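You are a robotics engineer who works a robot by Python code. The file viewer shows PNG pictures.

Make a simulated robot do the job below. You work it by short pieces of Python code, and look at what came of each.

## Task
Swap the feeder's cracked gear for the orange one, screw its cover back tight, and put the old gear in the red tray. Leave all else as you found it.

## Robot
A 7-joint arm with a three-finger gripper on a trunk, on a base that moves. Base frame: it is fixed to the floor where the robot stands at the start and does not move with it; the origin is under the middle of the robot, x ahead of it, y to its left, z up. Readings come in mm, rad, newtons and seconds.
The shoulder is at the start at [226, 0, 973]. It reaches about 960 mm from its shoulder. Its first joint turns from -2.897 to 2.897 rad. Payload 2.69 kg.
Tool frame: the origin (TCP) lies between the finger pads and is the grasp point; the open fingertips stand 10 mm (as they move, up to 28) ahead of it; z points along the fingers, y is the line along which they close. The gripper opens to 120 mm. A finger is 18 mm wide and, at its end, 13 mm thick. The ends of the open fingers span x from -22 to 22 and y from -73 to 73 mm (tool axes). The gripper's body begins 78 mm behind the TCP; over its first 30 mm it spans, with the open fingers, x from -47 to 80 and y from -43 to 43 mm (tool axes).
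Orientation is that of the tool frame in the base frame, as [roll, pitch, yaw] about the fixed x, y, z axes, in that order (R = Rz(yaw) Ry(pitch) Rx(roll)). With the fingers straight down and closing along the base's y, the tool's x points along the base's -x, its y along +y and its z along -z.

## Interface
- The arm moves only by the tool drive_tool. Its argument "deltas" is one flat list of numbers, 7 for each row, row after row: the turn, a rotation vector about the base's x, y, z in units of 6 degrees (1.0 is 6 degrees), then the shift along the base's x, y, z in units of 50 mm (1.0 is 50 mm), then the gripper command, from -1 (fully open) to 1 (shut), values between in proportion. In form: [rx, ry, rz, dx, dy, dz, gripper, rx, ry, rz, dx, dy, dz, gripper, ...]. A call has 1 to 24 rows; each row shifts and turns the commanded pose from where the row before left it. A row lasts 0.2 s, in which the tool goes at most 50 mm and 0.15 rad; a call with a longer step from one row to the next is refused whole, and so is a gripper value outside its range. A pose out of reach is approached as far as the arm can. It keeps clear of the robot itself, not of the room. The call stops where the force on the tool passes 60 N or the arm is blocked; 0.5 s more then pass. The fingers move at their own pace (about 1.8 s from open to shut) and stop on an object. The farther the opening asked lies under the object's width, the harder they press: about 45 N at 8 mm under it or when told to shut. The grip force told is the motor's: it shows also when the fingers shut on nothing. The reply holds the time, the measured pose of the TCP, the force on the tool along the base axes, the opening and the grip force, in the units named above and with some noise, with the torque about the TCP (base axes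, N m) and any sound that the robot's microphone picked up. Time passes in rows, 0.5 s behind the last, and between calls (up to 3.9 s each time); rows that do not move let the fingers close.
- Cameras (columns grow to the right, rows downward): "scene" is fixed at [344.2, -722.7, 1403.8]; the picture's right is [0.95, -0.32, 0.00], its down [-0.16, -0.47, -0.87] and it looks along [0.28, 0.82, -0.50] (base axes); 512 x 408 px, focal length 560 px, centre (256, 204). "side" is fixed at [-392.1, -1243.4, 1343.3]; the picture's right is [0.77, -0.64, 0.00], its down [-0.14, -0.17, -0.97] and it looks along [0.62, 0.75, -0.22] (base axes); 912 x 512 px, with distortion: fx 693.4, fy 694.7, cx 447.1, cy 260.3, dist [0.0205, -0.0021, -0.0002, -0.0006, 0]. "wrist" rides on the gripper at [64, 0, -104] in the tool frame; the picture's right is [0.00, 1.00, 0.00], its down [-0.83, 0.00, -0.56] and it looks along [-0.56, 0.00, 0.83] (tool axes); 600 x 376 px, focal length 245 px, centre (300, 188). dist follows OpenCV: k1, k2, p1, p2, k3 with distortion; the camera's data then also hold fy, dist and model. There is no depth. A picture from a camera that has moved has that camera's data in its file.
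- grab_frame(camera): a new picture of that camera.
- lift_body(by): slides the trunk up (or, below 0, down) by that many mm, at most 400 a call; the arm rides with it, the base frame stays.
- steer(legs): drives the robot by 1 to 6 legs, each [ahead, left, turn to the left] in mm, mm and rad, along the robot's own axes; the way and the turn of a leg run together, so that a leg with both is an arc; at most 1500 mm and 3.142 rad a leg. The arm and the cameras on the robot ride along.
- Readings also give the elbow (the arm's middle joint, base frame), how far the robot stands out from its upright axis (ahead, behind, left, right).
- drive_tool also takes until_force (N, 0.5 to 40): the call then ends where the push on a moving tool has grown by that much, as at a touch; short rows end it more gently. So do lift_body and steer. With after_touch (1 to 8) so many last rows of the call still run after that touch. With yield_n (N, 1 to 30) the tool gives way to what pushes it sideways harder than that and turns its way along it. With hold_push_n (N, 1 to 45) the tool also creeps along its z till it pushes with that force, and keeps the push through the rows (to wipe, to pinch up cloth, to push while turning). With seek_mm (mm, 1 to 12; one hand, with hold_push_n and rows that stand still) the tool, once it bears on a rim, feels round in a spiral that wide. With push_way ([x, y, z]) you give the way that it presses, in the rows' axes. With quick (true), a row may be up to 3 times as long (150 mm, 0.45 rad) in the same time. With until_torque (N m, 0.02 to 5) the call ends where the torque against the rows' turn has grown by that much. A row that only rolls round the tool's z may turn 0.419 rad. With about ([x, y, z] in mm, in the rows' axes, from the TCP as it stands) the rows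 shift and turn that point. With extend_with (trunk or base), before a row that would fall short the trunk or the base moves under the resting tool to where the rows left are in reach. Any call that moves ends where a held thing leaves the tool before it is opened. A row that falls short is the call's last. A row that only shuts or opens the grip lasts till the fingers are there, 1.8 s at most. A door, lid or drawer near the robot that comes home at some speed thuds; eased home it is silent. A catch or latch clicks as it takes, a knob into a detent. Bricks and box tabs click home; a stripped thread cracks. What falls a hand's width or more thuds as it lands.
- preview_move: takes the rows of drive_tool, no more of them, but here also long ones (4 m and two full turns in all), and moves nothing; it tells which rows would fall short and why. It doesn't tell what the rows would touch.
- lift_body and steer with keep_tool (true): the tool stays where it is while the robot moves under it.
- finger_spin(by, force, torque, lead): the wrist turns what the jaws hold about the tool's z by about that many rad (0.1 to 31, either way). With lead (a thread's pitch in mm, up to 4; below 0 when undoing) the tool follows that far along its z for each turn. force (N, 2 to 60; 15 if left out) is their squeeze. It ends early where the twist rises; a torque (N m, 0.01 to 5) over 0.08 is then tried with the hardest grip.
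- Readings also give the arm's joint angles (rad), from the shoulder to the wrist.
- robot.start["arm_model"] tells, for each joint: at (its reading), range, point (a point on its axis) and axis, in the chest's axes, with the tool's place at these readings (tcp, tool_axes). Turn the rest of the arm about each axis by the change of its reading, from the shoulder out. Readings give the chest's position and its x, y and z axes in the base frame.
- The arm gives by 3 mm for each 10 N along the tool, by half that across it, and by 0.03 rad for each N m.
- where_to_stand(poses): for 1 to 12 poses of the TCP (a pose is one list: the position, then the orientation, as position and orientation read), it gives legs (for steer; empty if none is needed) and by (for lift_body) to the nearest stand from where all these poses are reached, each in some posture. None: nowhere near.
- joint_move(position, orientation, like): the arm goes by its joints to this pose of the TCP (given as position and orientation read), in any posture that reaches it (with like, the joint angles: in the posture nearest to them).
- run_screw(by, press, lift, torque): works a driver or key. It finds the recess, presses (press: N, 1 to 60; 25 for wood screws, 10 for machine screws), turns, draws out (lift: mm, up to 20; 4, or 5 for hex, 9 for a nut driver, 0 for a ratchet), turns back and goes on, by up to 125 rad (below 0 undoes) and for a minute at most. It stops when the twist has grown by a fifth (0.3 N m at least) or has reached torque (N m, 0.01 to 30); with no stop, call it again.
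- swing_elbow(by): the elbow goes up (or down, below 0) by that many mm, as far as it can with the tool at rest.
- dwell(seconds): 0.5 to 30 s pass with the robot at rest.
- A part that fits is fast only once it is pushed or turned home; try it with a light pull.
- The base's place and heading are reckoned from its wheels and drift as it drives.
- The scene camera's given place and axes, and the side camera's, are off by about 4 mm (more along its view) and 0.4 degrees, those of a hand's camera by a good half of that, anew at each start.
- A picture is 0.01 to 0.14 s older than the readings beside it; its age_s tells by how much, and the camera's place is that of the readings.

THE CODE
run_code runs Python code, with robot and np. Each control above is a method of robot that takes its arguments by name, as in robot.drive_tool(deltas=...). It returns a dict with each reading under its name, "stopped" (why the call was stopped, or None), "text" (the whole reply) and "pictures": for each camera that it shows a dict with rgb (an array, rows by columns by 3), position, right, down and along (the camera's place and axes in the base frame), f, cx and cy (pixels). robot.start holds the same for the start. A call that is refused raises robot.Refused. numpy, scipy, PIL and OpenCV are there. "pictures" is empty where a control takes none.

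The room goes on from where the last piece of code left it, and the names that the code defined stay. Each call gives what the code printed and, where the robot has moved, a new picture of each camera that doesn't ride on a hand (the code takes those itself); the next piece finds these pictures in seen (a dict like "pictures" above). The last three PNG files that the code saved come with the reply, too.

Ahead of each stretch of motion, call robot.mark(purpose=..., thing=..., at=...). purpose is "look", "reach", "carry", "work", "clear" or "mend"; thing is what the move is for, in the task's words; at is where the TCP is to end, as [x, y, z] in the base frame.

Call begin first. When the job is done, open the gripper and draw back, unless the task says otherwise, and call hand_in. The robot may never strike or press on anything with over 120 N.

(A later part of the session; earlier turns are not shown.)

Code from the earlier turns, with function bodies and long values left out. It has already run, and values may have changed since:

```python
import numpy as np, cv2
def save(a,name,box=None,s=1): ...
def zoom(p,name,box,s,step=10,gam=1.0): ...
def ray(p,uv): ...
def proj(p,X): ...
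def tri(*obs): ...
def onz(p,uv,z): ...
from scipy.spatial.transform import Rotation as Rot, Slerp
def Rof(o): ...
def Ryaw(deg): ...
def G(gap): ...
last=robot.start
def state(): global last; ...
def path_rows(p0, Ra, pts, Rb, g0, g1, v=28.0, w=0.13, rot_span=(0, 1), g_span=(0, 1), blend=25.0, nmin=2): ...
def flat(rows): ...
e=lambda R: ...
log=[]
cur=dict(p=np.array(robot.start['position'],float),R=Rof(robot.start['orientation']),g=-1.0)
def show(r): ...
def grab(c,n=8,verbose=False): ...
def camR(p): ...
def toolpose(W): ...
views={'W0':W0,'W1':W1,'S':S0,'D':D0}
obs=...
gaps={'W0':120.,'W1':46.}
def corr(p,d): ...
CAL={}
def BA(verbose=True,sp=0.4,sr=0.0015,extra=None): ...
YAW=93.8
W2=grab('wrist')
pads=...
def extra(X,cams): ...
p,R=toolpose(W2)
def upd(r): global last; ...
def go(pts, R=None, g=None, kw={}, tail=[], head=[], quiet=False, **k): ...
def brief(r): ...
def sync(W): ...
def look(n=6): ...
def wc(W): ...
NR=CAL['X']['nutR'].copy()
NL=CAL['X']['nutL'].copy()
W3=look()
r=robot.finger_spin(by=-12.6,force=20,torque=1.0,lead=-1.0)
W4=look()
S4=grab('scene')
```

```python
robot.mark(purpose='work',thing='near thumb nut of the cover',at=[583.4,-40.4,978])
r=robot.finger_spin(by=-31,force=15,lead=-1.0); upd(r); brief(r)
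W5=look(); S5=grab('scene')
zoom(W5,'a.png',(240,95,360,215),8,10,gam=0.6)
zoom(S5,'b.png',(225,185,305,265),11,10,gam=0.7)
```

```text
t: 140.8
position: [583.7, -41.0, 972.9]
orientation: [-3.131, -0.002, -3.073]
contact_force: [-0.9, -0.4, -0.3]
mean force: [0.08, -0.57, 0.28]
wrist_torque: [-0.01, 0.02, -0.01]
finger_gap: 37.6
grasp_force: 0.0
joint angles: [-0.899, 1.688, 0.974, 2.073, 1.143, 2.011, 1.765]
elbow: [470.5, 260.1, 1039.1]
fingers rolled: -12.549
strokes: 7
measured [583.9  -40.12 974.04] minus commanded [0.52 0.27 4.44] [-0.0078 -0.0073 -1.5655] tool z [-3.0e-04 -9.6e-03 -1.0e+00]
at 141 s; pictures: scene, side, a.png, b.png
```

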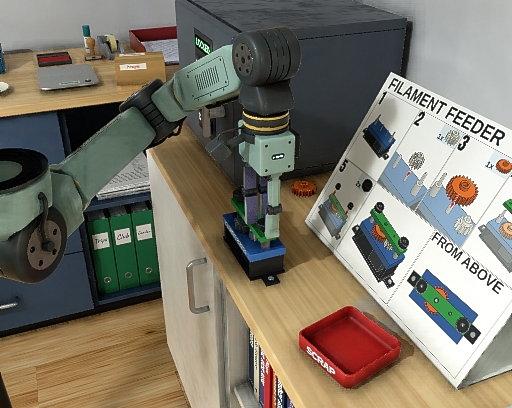

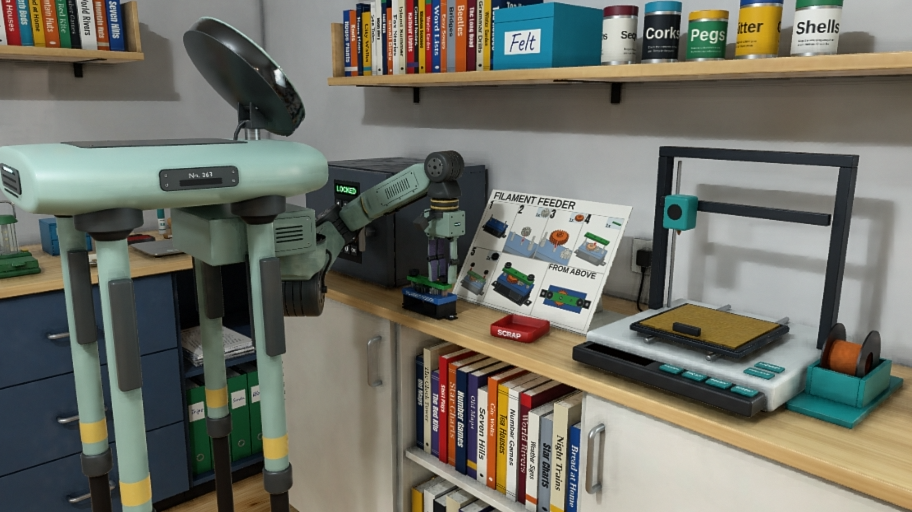

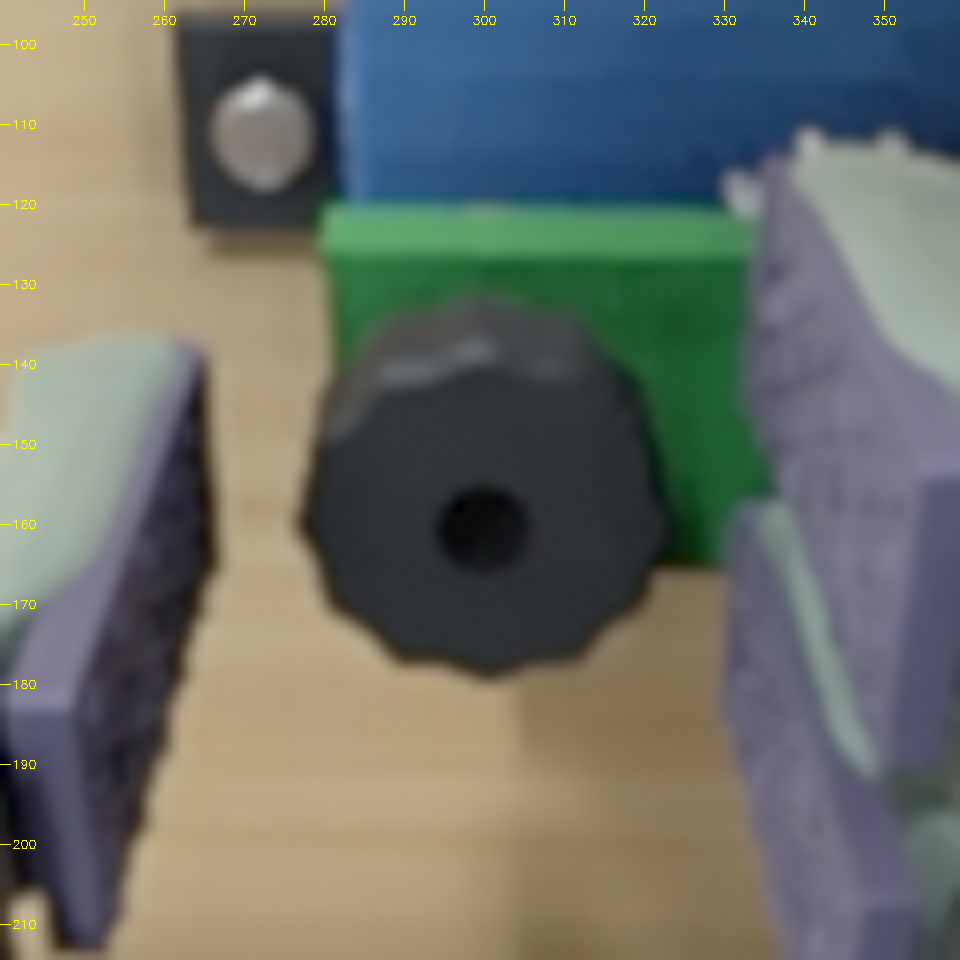

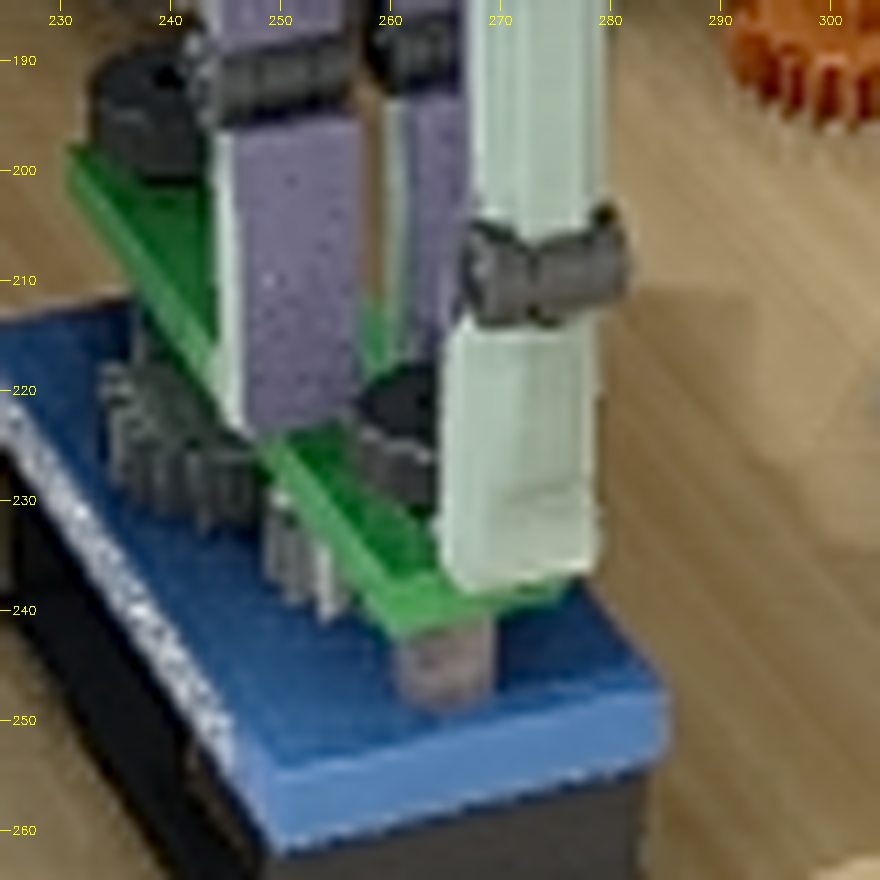

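```python
print(repr(r['text'][:200]),r['stopped'], [k for k in r])
r=robot.finger_spin(by=-31,force=15,lead=-1.0); upd(r); print(r['text'],r['stopped'])
W6=look(); S6=grab('scene')
zoom(W6,'a.png',(240,95,360,215),8,10,gam=0.6)
zoom(S6,'b.png',(225,185,305,265),11,10,gam=0.7)
```

```text
't: 140.8\nposition: [583.7, -41.0, 972.9]\norientation: [-3.131, -0.002, -3.073]\ncontact_force: [-0.9, -0.4, -0.3]\nmean force: [0.08, -0.57, 0.28]\nwrist_torque: [-0.01, 0.02, -0.01]\nfinger_gap: 37.6\ngra' None ['stopped', 'text', 't', 'position', 'orientation', 'contact_force', 'mean force', 'wrist_torque', 'finger_gap', 'grasp_force', 'joint angles', 'elbow', 'trunk travel left (down, up)', 'robot x, y, heading', 'stands out', 'chest position', 'chest axes', 'fingers rolled', 'strokes', 'pictures']
t: 209.3
position: [583.1, -42.5, 975.4]
orientation: [-3.136, 0.0, -2.59]
contact_force: [-0.3, -0.4, -0.1]
mean force: [0.08, 0.13, 0.05]
wrist_torque: [-0.04, 0.03, -0.01]
finger_gap: 37.6
grasp_force: 0.0
joint angles: [-0.906, 1.7, 0.983, 2.079, 1.141, 1.995, 1.283]
elbow: [466.8, 259.6, 1049.6]
trunk travel left (down, up): [-556.0, 57.0]
robot x, y, heading: [0.1, -2.6, -0.006]
stands out: [631.0, 306.0, 332.0, 306.0]
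chest position: [126.1, 0.0, 981.5]
chest axes: [[1.0, 0.0, 0.0], [0.0, 1.0, 0.0], [0.0, 0.0, 1.0]]
fingers rolled: -13.073
strokes: 7 None
measured [583.67 -41.74 975.71] minus commanded [ 0.29 -1.34  6.11] [-0.0044 -0.0085 -1.0814] tool z [ 0.0048 -0.0077 -1.    ]
at 209 s; pictures: scene, side, a.png, b.png
```

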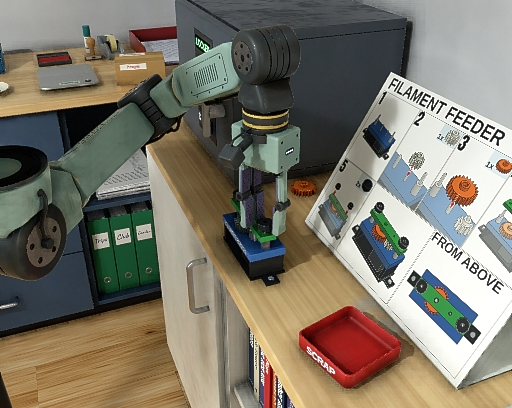

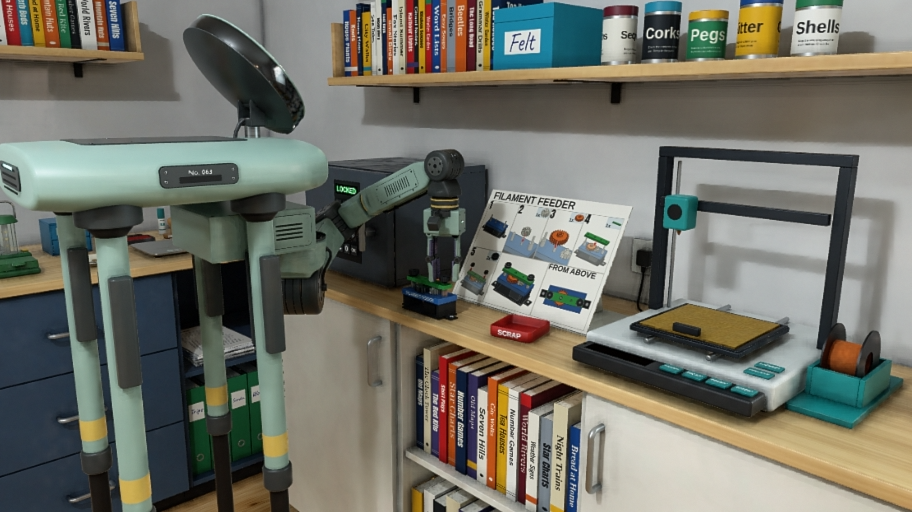

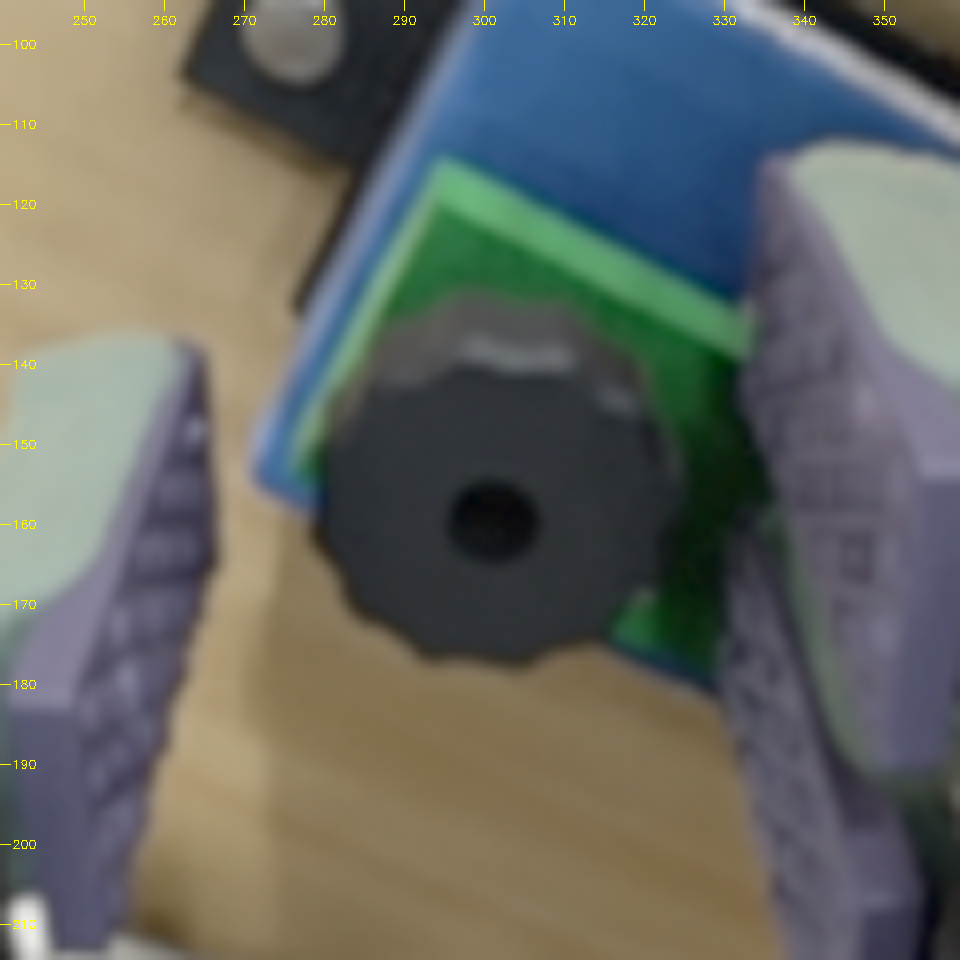

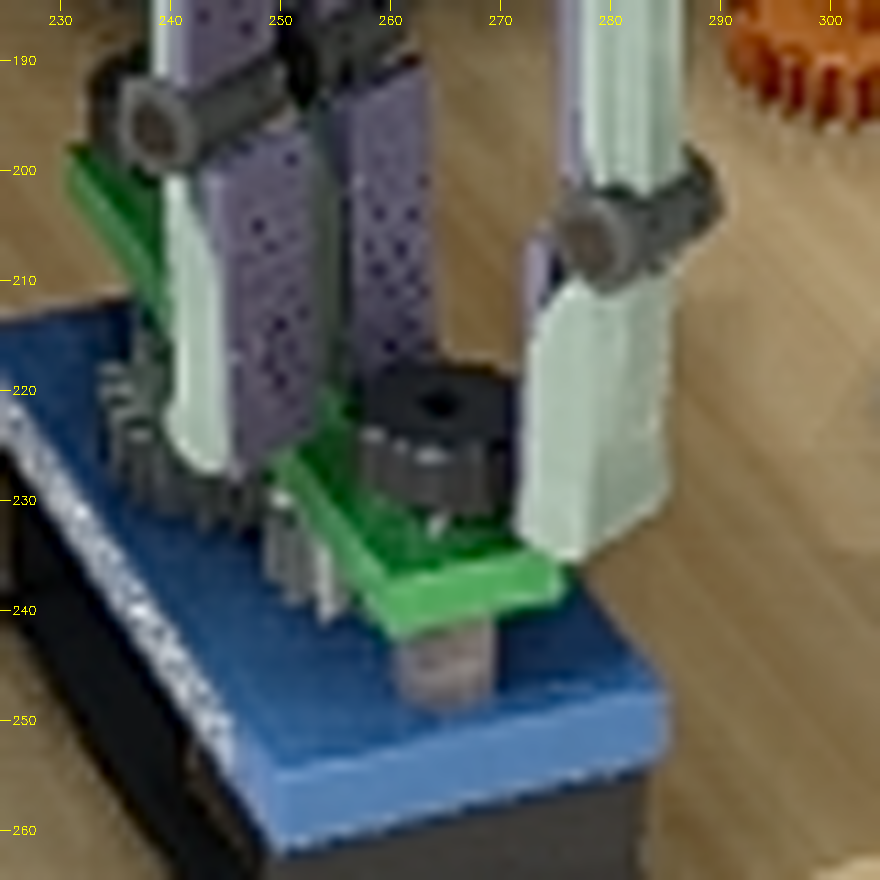

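```python
SC=CAL['cams']['S']
for dz in (0,2,4,6): print(dz,proj(SC,NR+[0,0,dz]).round(2))
r=robot.finger_spin(by=-31,force=15,lead=-0.7); upd(r); print(r['text'],r['stopped'])
W7=look(); S7=grab('scene')
zoom(W7,'a.png',(240,95,360,215),8,10,gam=0.6)
zoom(S7,'b.png',(225,185,305,265),11,10,gam=0.7)
```

```text
0 [264.76 223.35]
2 [264.76 222.24]
4 [264.77 221.12]
6 [264.78 219.99]
t: 276.8
position: [583.4, -41.6, 981.6]
orientation: [3.141, -0.004, -2.027]
contact_force: [0.1, 1.1, -0.3]
wrist_torque: [-0.02, 0.0, -0.01]
finger_gap: 24.8
grasp_force: 44.6
joint angles: [-0.948, 1.768, 1.019, 2.07, 1.103, 1.934, 0.761]
elbow: [454.0, 266.8, 1073.3]
trunk travel left (down, up): [-561.0, 52.0]
robot x, y, heading: [0.1, -2.6, -0.006]
stands out: [633.0, 306.0, 335.0, 306.0]
chest position: [126.6, 0.4, 985.1]
chest axes: [[1.0, 0.0, 0.0], [0.0, 1.0, 0.0], [0.0, 0.0, 1.0]]
fingers rolled: -13.125
strokes: 7
stopped: it has come off its thread and is still held it has come off its thread and is still held
measured [584.24 -40.13 982.91] minus commanded [ 0.86  0.27 13.31] [-0.0026  0.0026 -0.5185] tool z [-0.0031 -0.0019 -1.    ]
at 277 s; pictures: scene, side, a.png, b.png
```

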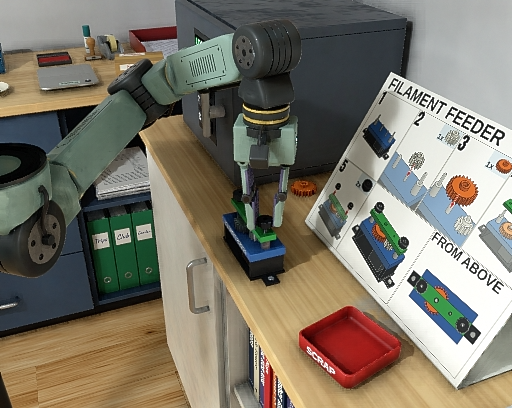

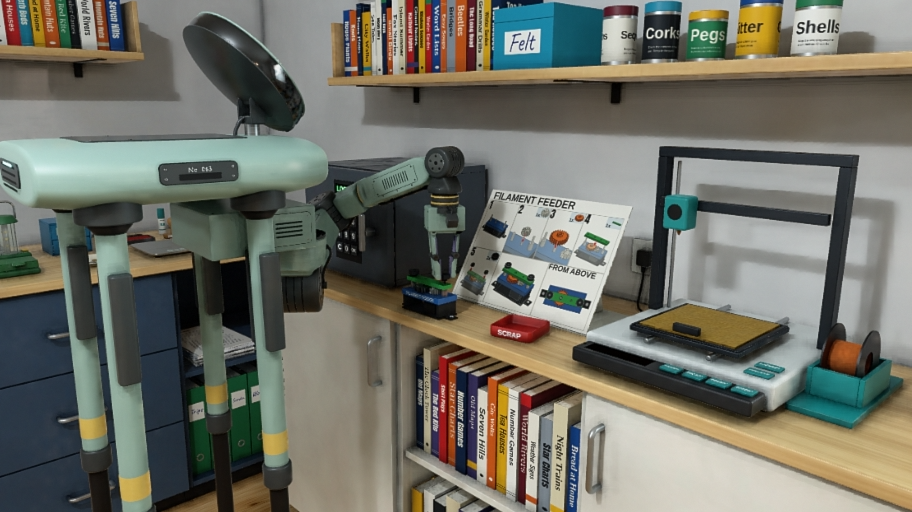

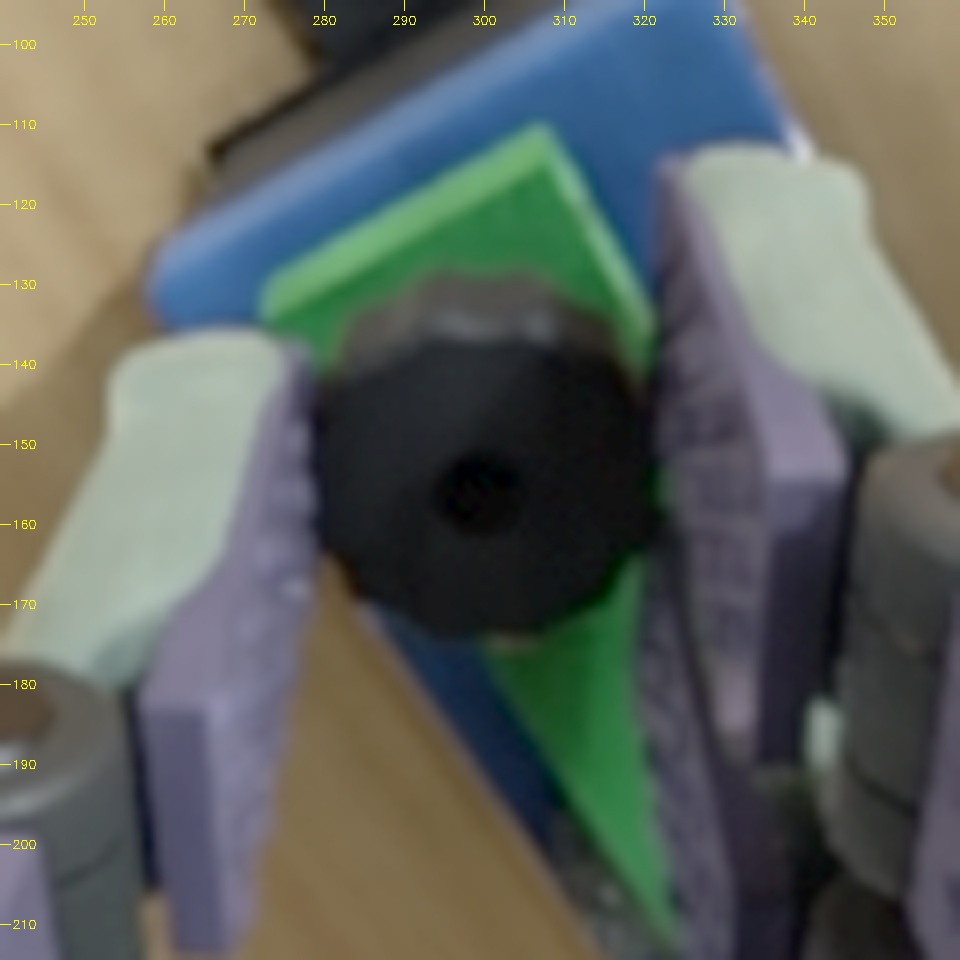

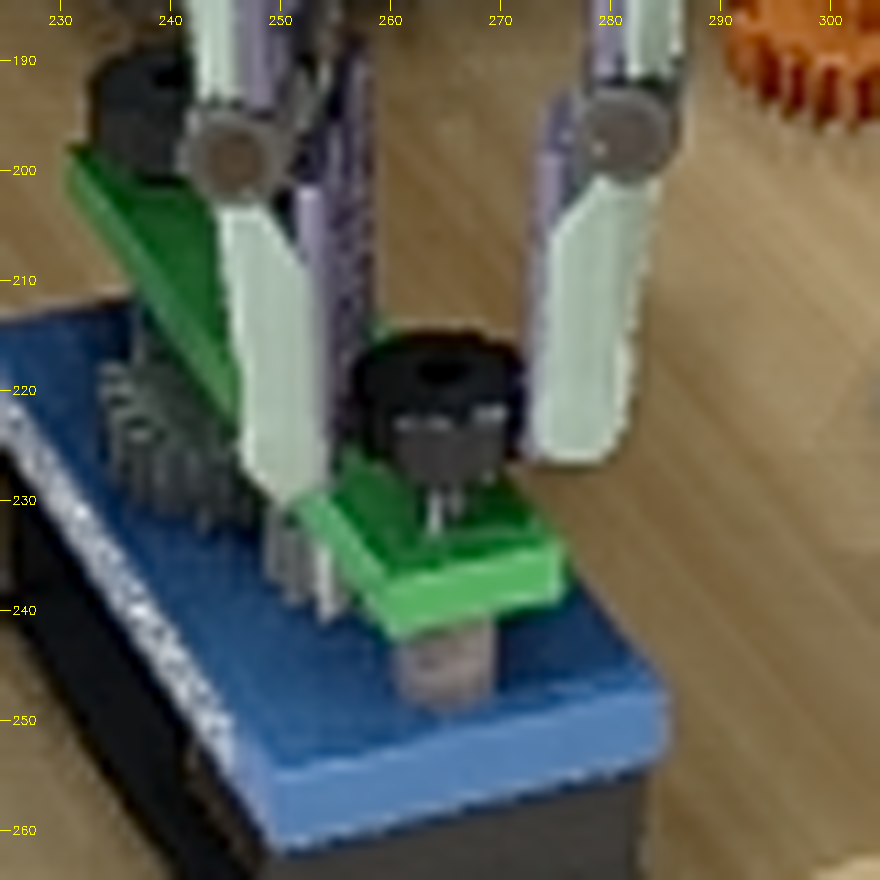

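```python
def sync2(W):
    p,R=toolpose(W); cur['p']=0.5*(p+np.array(last['position'])+[0.3,0.9,0.9]); cur['R']=Slerp([0,1],Rot.concatenate([Rof(last['orientation']),Rot.from_matrix(R)]))(0.5)
sync2(W7); cur['g']=1.0
robot.mark(purpose='carry',thing='near thumb nut',at=[580,-120,895])
p=cur['p']
r=go([(p[0],p[1],1010),(580,-120,1000),(580,-120,904)],Ryaw(YAW),v=24,blend=22,rot_span=(0.15,0.75))
W8=look()
r=go([(580,-120,888)],v=4,kw=dict(until_force=3))
W9=look(); S9=grab('scene')
zoom(W9,'a.png',(240,95,360,215),8,10,gam=0.6)
zoom(S9,'b.png',(235,250,335,340),9,10,gam=0.7)
zoom(W8,'c.png',(0,0,600,376),2,50)
```

```text
t: 279.2
position: [578.4, -120.5, 903.2]
orientation: [-3.136, 0.003, -1.51]
contact_force: [0.9, 0.2, -0.4]
wrist_torque: [0.01, 0.01, 0.01]
finger_gap: 24.8
grasp_force: 45.0
joint angles: [-0.834, 1.923, 1.283, 2.145, 1.126, 1.609, 0.138]
elbow: [477.7, 222.2, 1111.8]
measured [ 579.53 -118.36  905.19] minus commanded [-0.47  1.64  1.19] [ 0.0017 -0.005  -0.0008] tool z [ 0.005   0.0017 -1.    ]
t: 280.6
position: [578.5, -119.9, 895.6]
orientation: [-3.136, 0.003, -1.51]
contact_force: [-0.3, 0.7, 0.3]
wrist_torque: [0.02, 0.01, 0.0]
finger_gap: 24.8
grasp_force: 45.1
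joint angles: [-0.833, 1.915, 1.3, 2.155, 1.143, 1.595, 0.134]
elbow: [479.5, 227.7, 1106.9]
stopped in row 5: the force on the tool changed by as much as was asked; the commanded pose now lies on the row's line, as far along as the tool got
measured [ 580.11 -118.9   895.97] minus commanded [1.61 1.   0.37] [-0.002   0.002   0.0039] tool z [ 0.0034  0.0013 -1.    ]
at 281 s; pictures: scene, side, a.png, b.png, c.png
```

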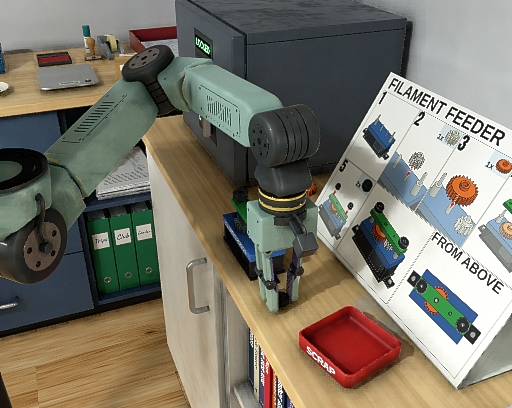

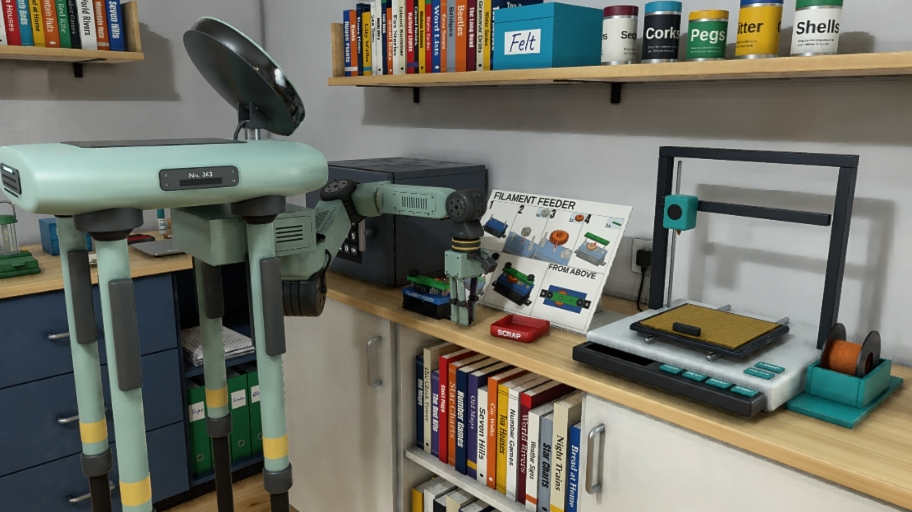

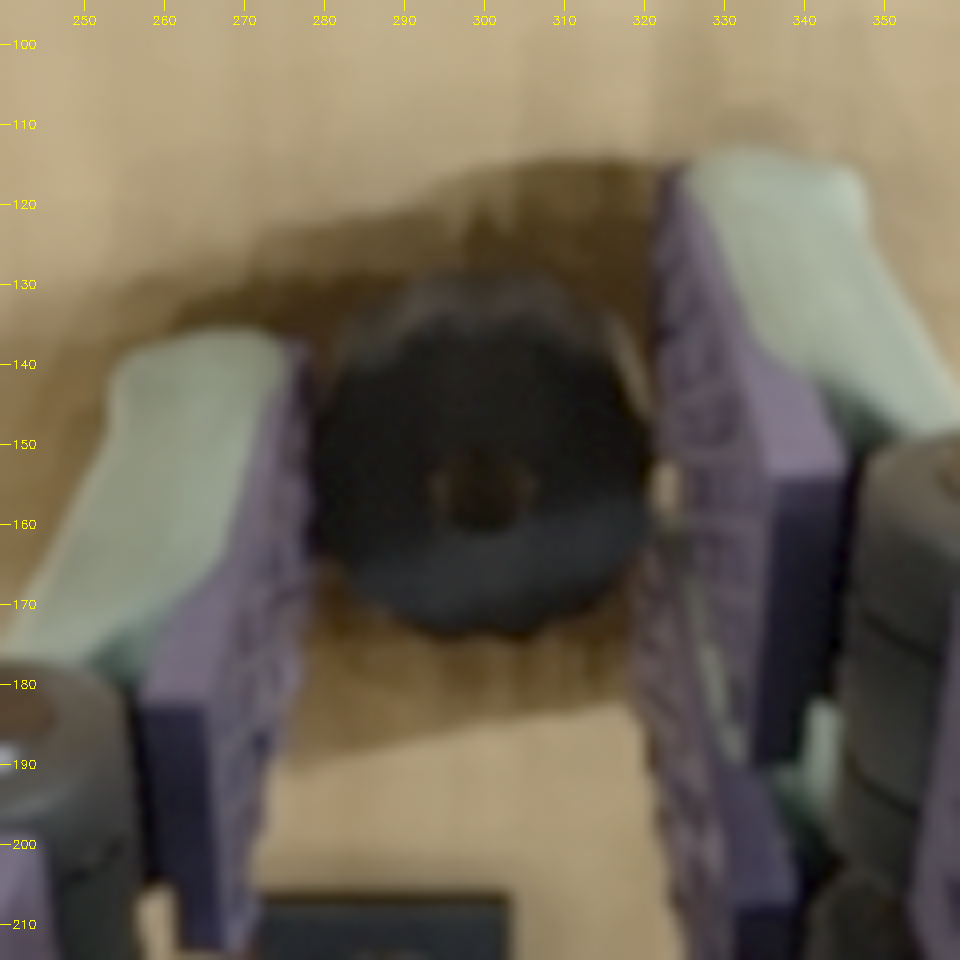

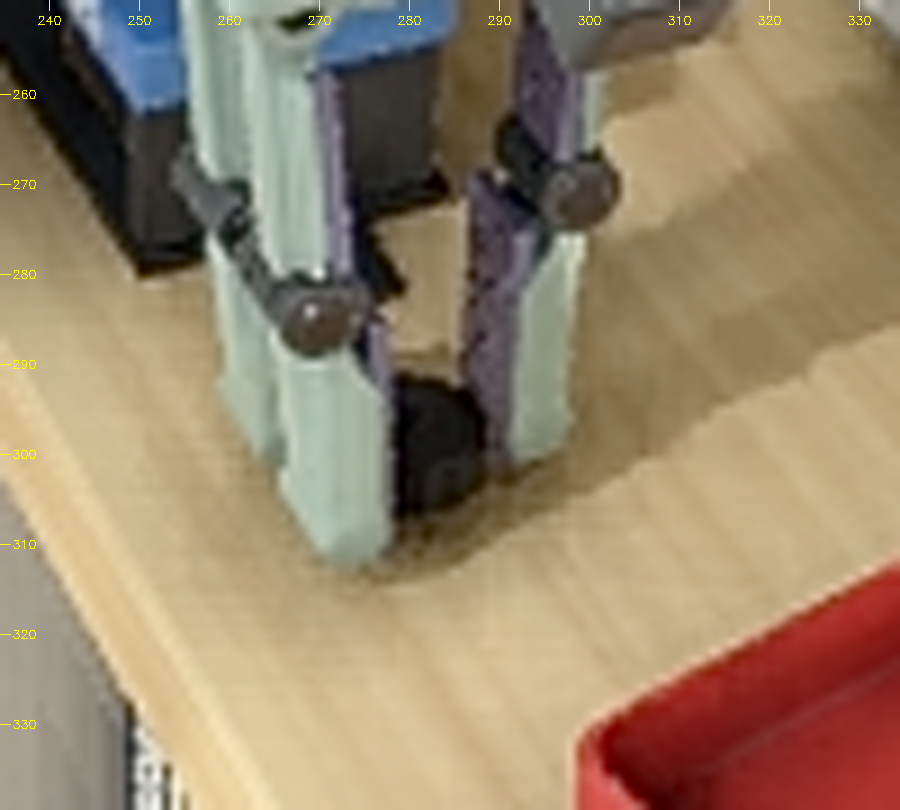

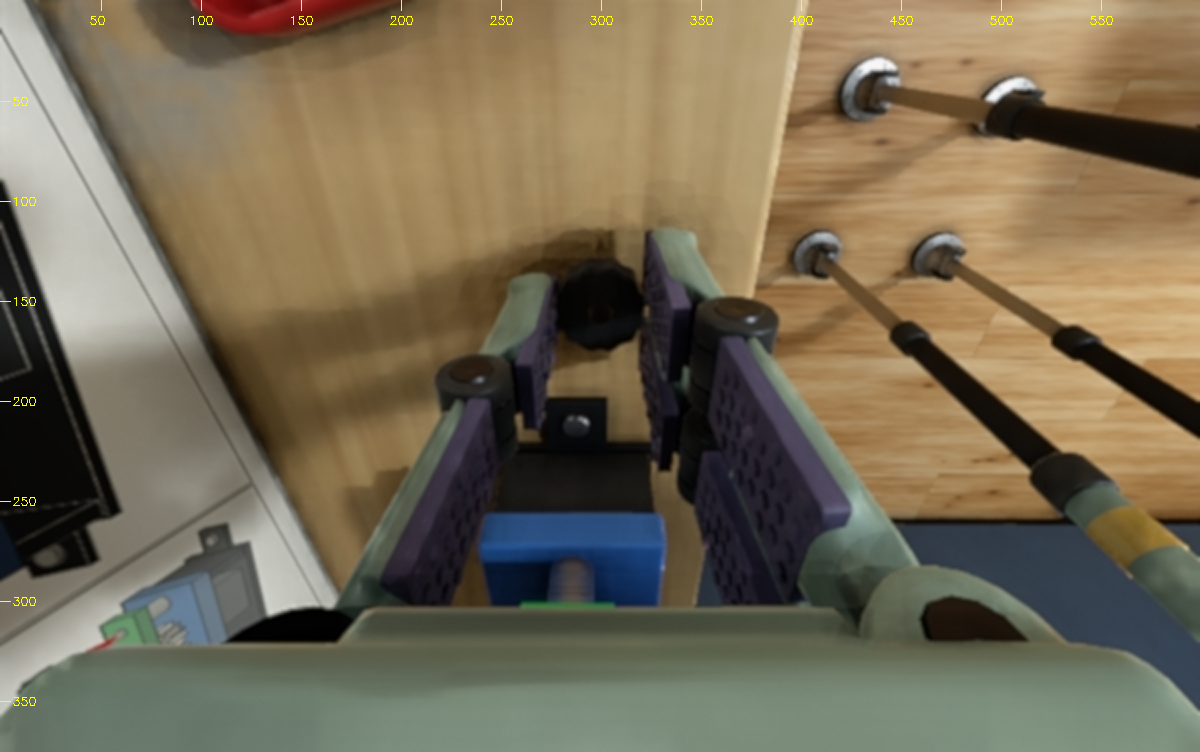

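```python
cur['p']=np.array([579.7,-119.0,896.1]); cur['R']=Rot.from_rotvec([0.0014,-0.0038,0.001])*Ryaw(YAW)
NUT1=np.array([579.7,-119.0,896.1])
robot.mark(purpose='clear',thing='near thumb nut',at=[580,-119,1005])
r=robot.drive_tool(deltas=[0,0,0,0,0,0,G(40)]); upd(r); cur['g']=G(40); print(r['t'],r['finger_gap'])
W10=look(); zoom(W10,'c.png',(240,95,360,215),8,10,gam=0.6)
robot.mark(purpose='reach',thing='far thumb nut of the cover',at=[576.1,67.3,969])
r=go([(579.7,-119,1015),(NL[0],NL[1],1015),(NL[0],NL[1],969.3)],Ryaw(YAW),v=26,blend=35)
W11=look(); S11=grab('scene')
zoom(W11,'a.png',(240,95,360,215),8,10,gam=0.6)
zoom(W11,'b.png',(0,0,600,376),2,50)
print(proj(wc(W11),NL), proj(wc(W11),toolpose(W11)[0]+toolpose(W11)[1]@np.array([0,0,toolpose(W11)[0][2]-NL[2]])))
```

```text
281.4 39.5
measured [ 580.1  -118.9   895.97] minus commanded [ 0.4   0.1  -0.13] [-0.0001  0.0005 -0.0025] tool z [ 0.0033  0.0013 -1.    ]
t: 285.1
position: [576.8, 66.8, 969.5]
orientation: [3.137, -0.002, -1.511]
contact_force: [-0.7, -0.1, -0.4]
wrist_torque: [0.02, -0.02, 0.01]
finger_gap: 39.5
grasp_force: 0.0
joint angles: [-1.319, 1.876, 1.082, 2.089, 1.047, 1.813, 0.599]
elbow: [338.8, 320.0, 1101.3]
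measured [576.68  66.71 970.71] minus commanded [ 0.57 -0.6   1.41] [-0.0015  0.0001 -0.0005] tool z [-1.0e-04 -1.5e-03 -1.0e+00]
[300.40048875 161.76288052] [299.45347039 160.69699118]
at 285 s; pictures: scene, side, c.png, a.png, b.png
```

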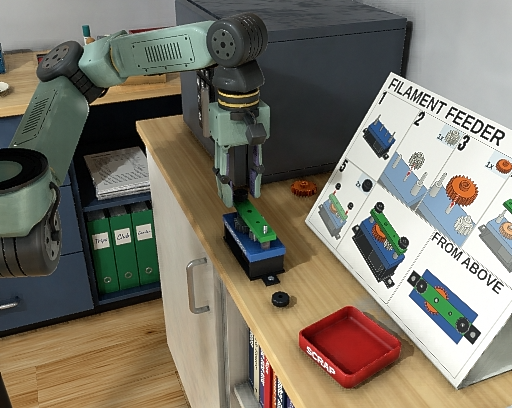

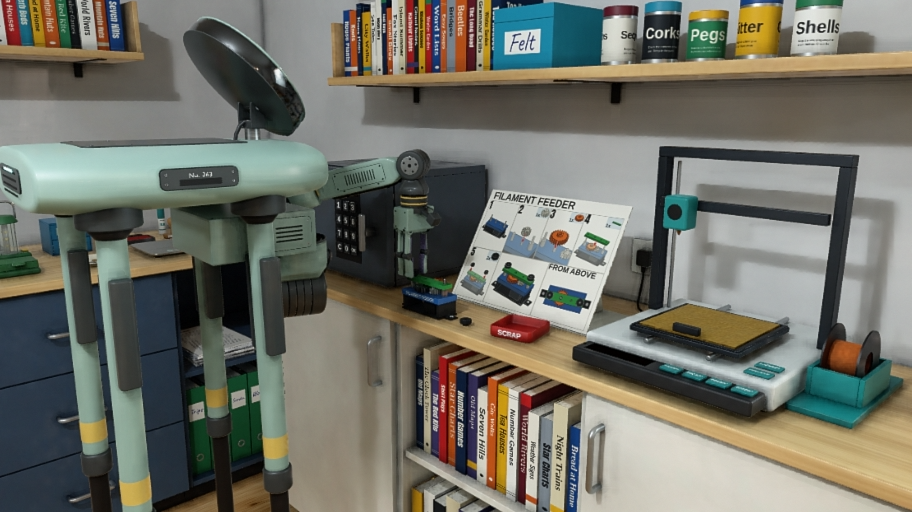

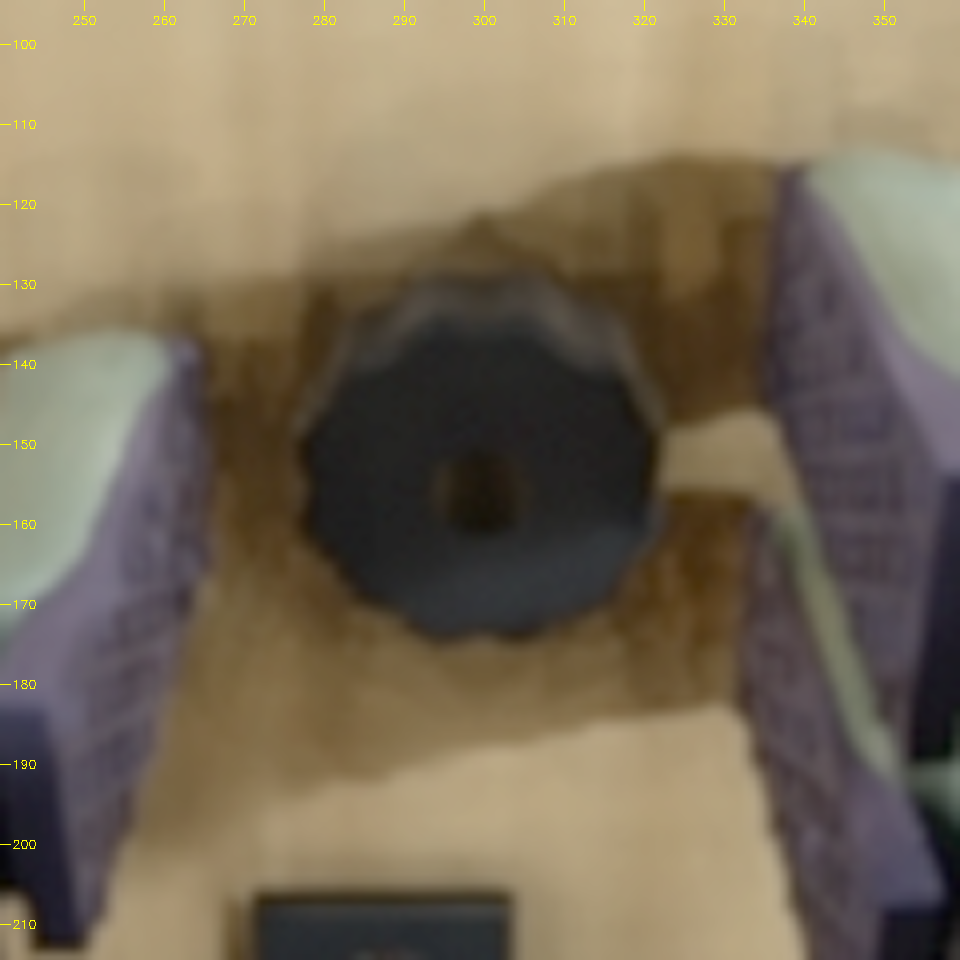

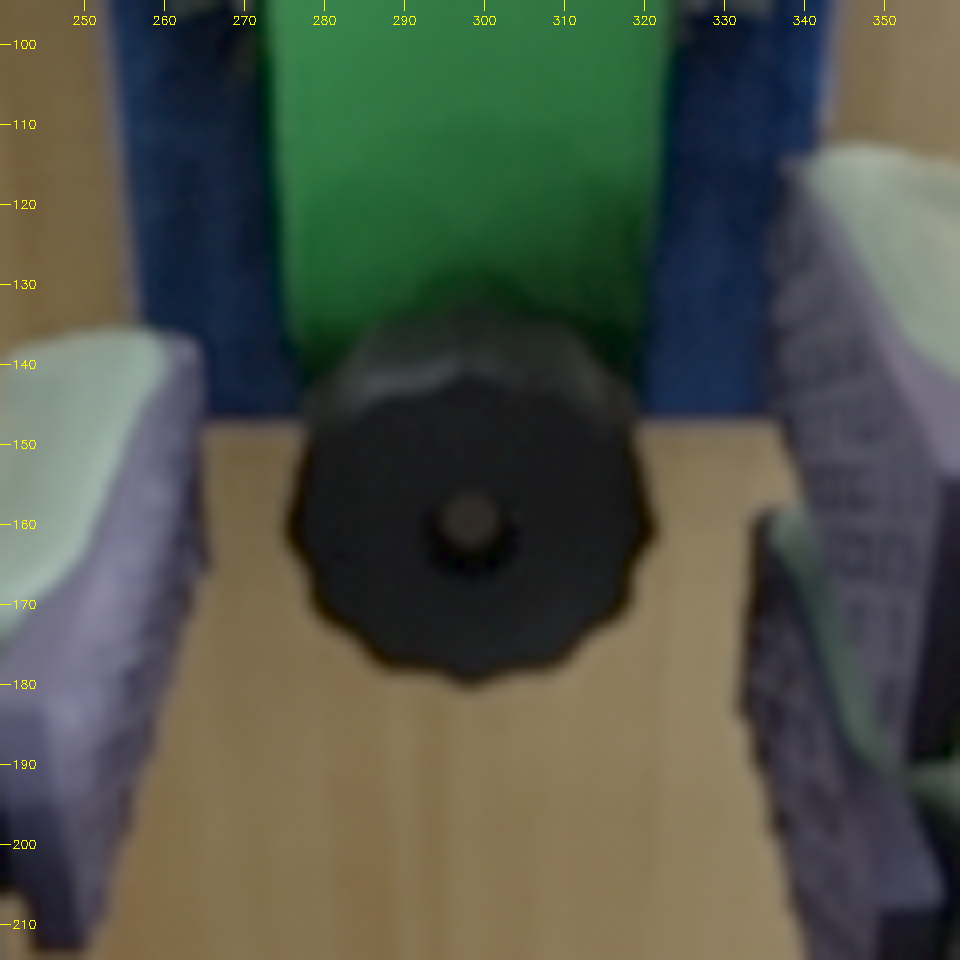

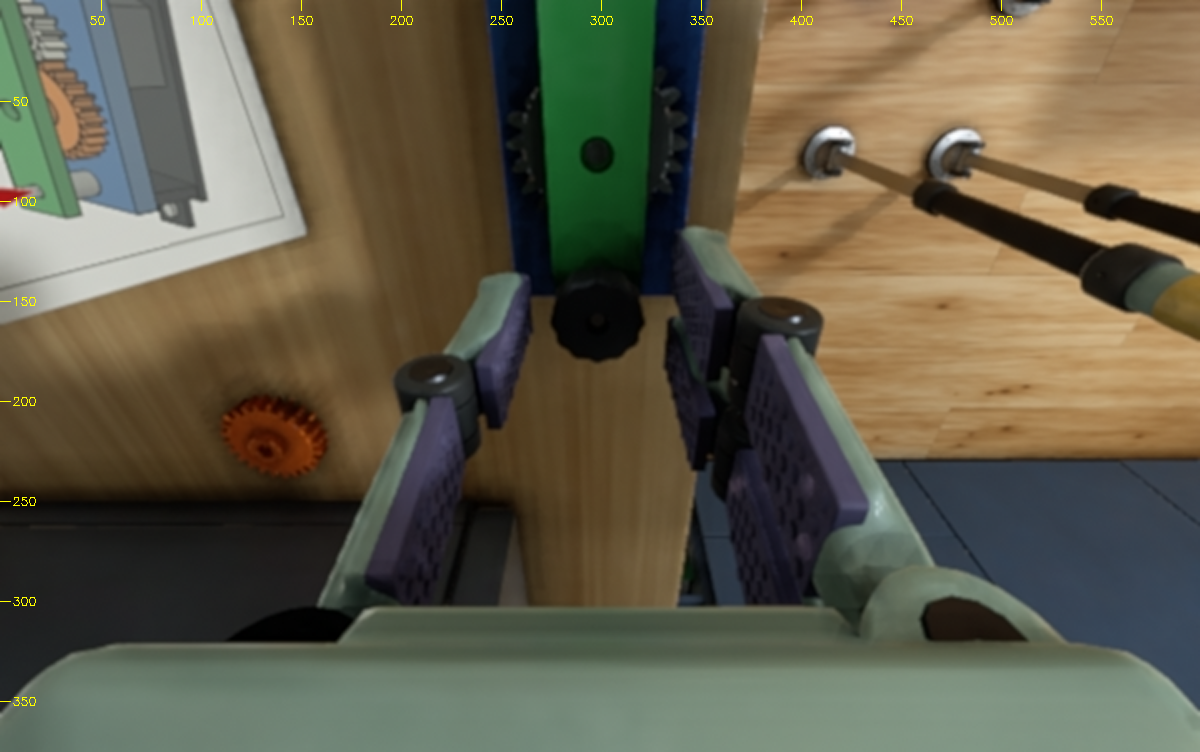

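```python
robot.mark(purpose='work',thing='far thumb nut of the cover',at=[576.1,67.3,980])
spinW=[]
for i in range(2):
    kw=dict(torque=1.0,force=20) if i==0 else dict(force=15)
    r=robot.finger_spin(by=-31,lead=-0.7,**kw); upd(r)
    print({k:r.get(k) for k in ['stopped','t','position','orientation','mean force','finger_gap','fingers rolled','strokes','elbow']})
    spinW.append(look())
    if r['stopped']: break
zoom(spinW[-1],'a.png',(240,95,360,215),8,10,gam=0.6)
zoom(spinW[0],'b.png',(0,0,600,376),2,50)
zoom(grab('scene'),'c.png',(205,165,295,255),10,10,gam=0.7)
```

```text
{'stopped': None, 't': 357.9, 'position': [576.7, 67.1, 970.9], 'orientation': [-3.128, -0.007, -2.899], 'mean force': [-0.14, -0.23, 0.06], 'finger_gap': 37.6, 'fingers rolled': -9.076, 'strokes': 7, 'elbow': [380.8, 322.7, 1034.9]}
measured [576.99  67.77 971.77] minus commanded [0.88 0.46 2.47] [-0.015  -0.0079 -1.3882] tool z [-0.0032 -0.0153 -0.9999]
{'stopped': None, 't': 432.8, 'position': [578.1, 68.0, 972.8], 'orientation': [-3.123, 0.002, -3.096], 'mean force': [-0.05, -0.38, -0.08], 'finger_gap': 37.6, 'fingers rolled': -10.28, 'strokes': 7, 'elbow': [380.5, 320.9, 1036.4]}
measured [577.74  67.83 973.76] minus commanded [1.63 0.52 4.46] [-0.0115 -0.0166 -1.5873] tool z [ 0.0031 -0.0179 -0.9998]
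at 433 s; pictures: scene, side, a.png, b.png, c.png
```

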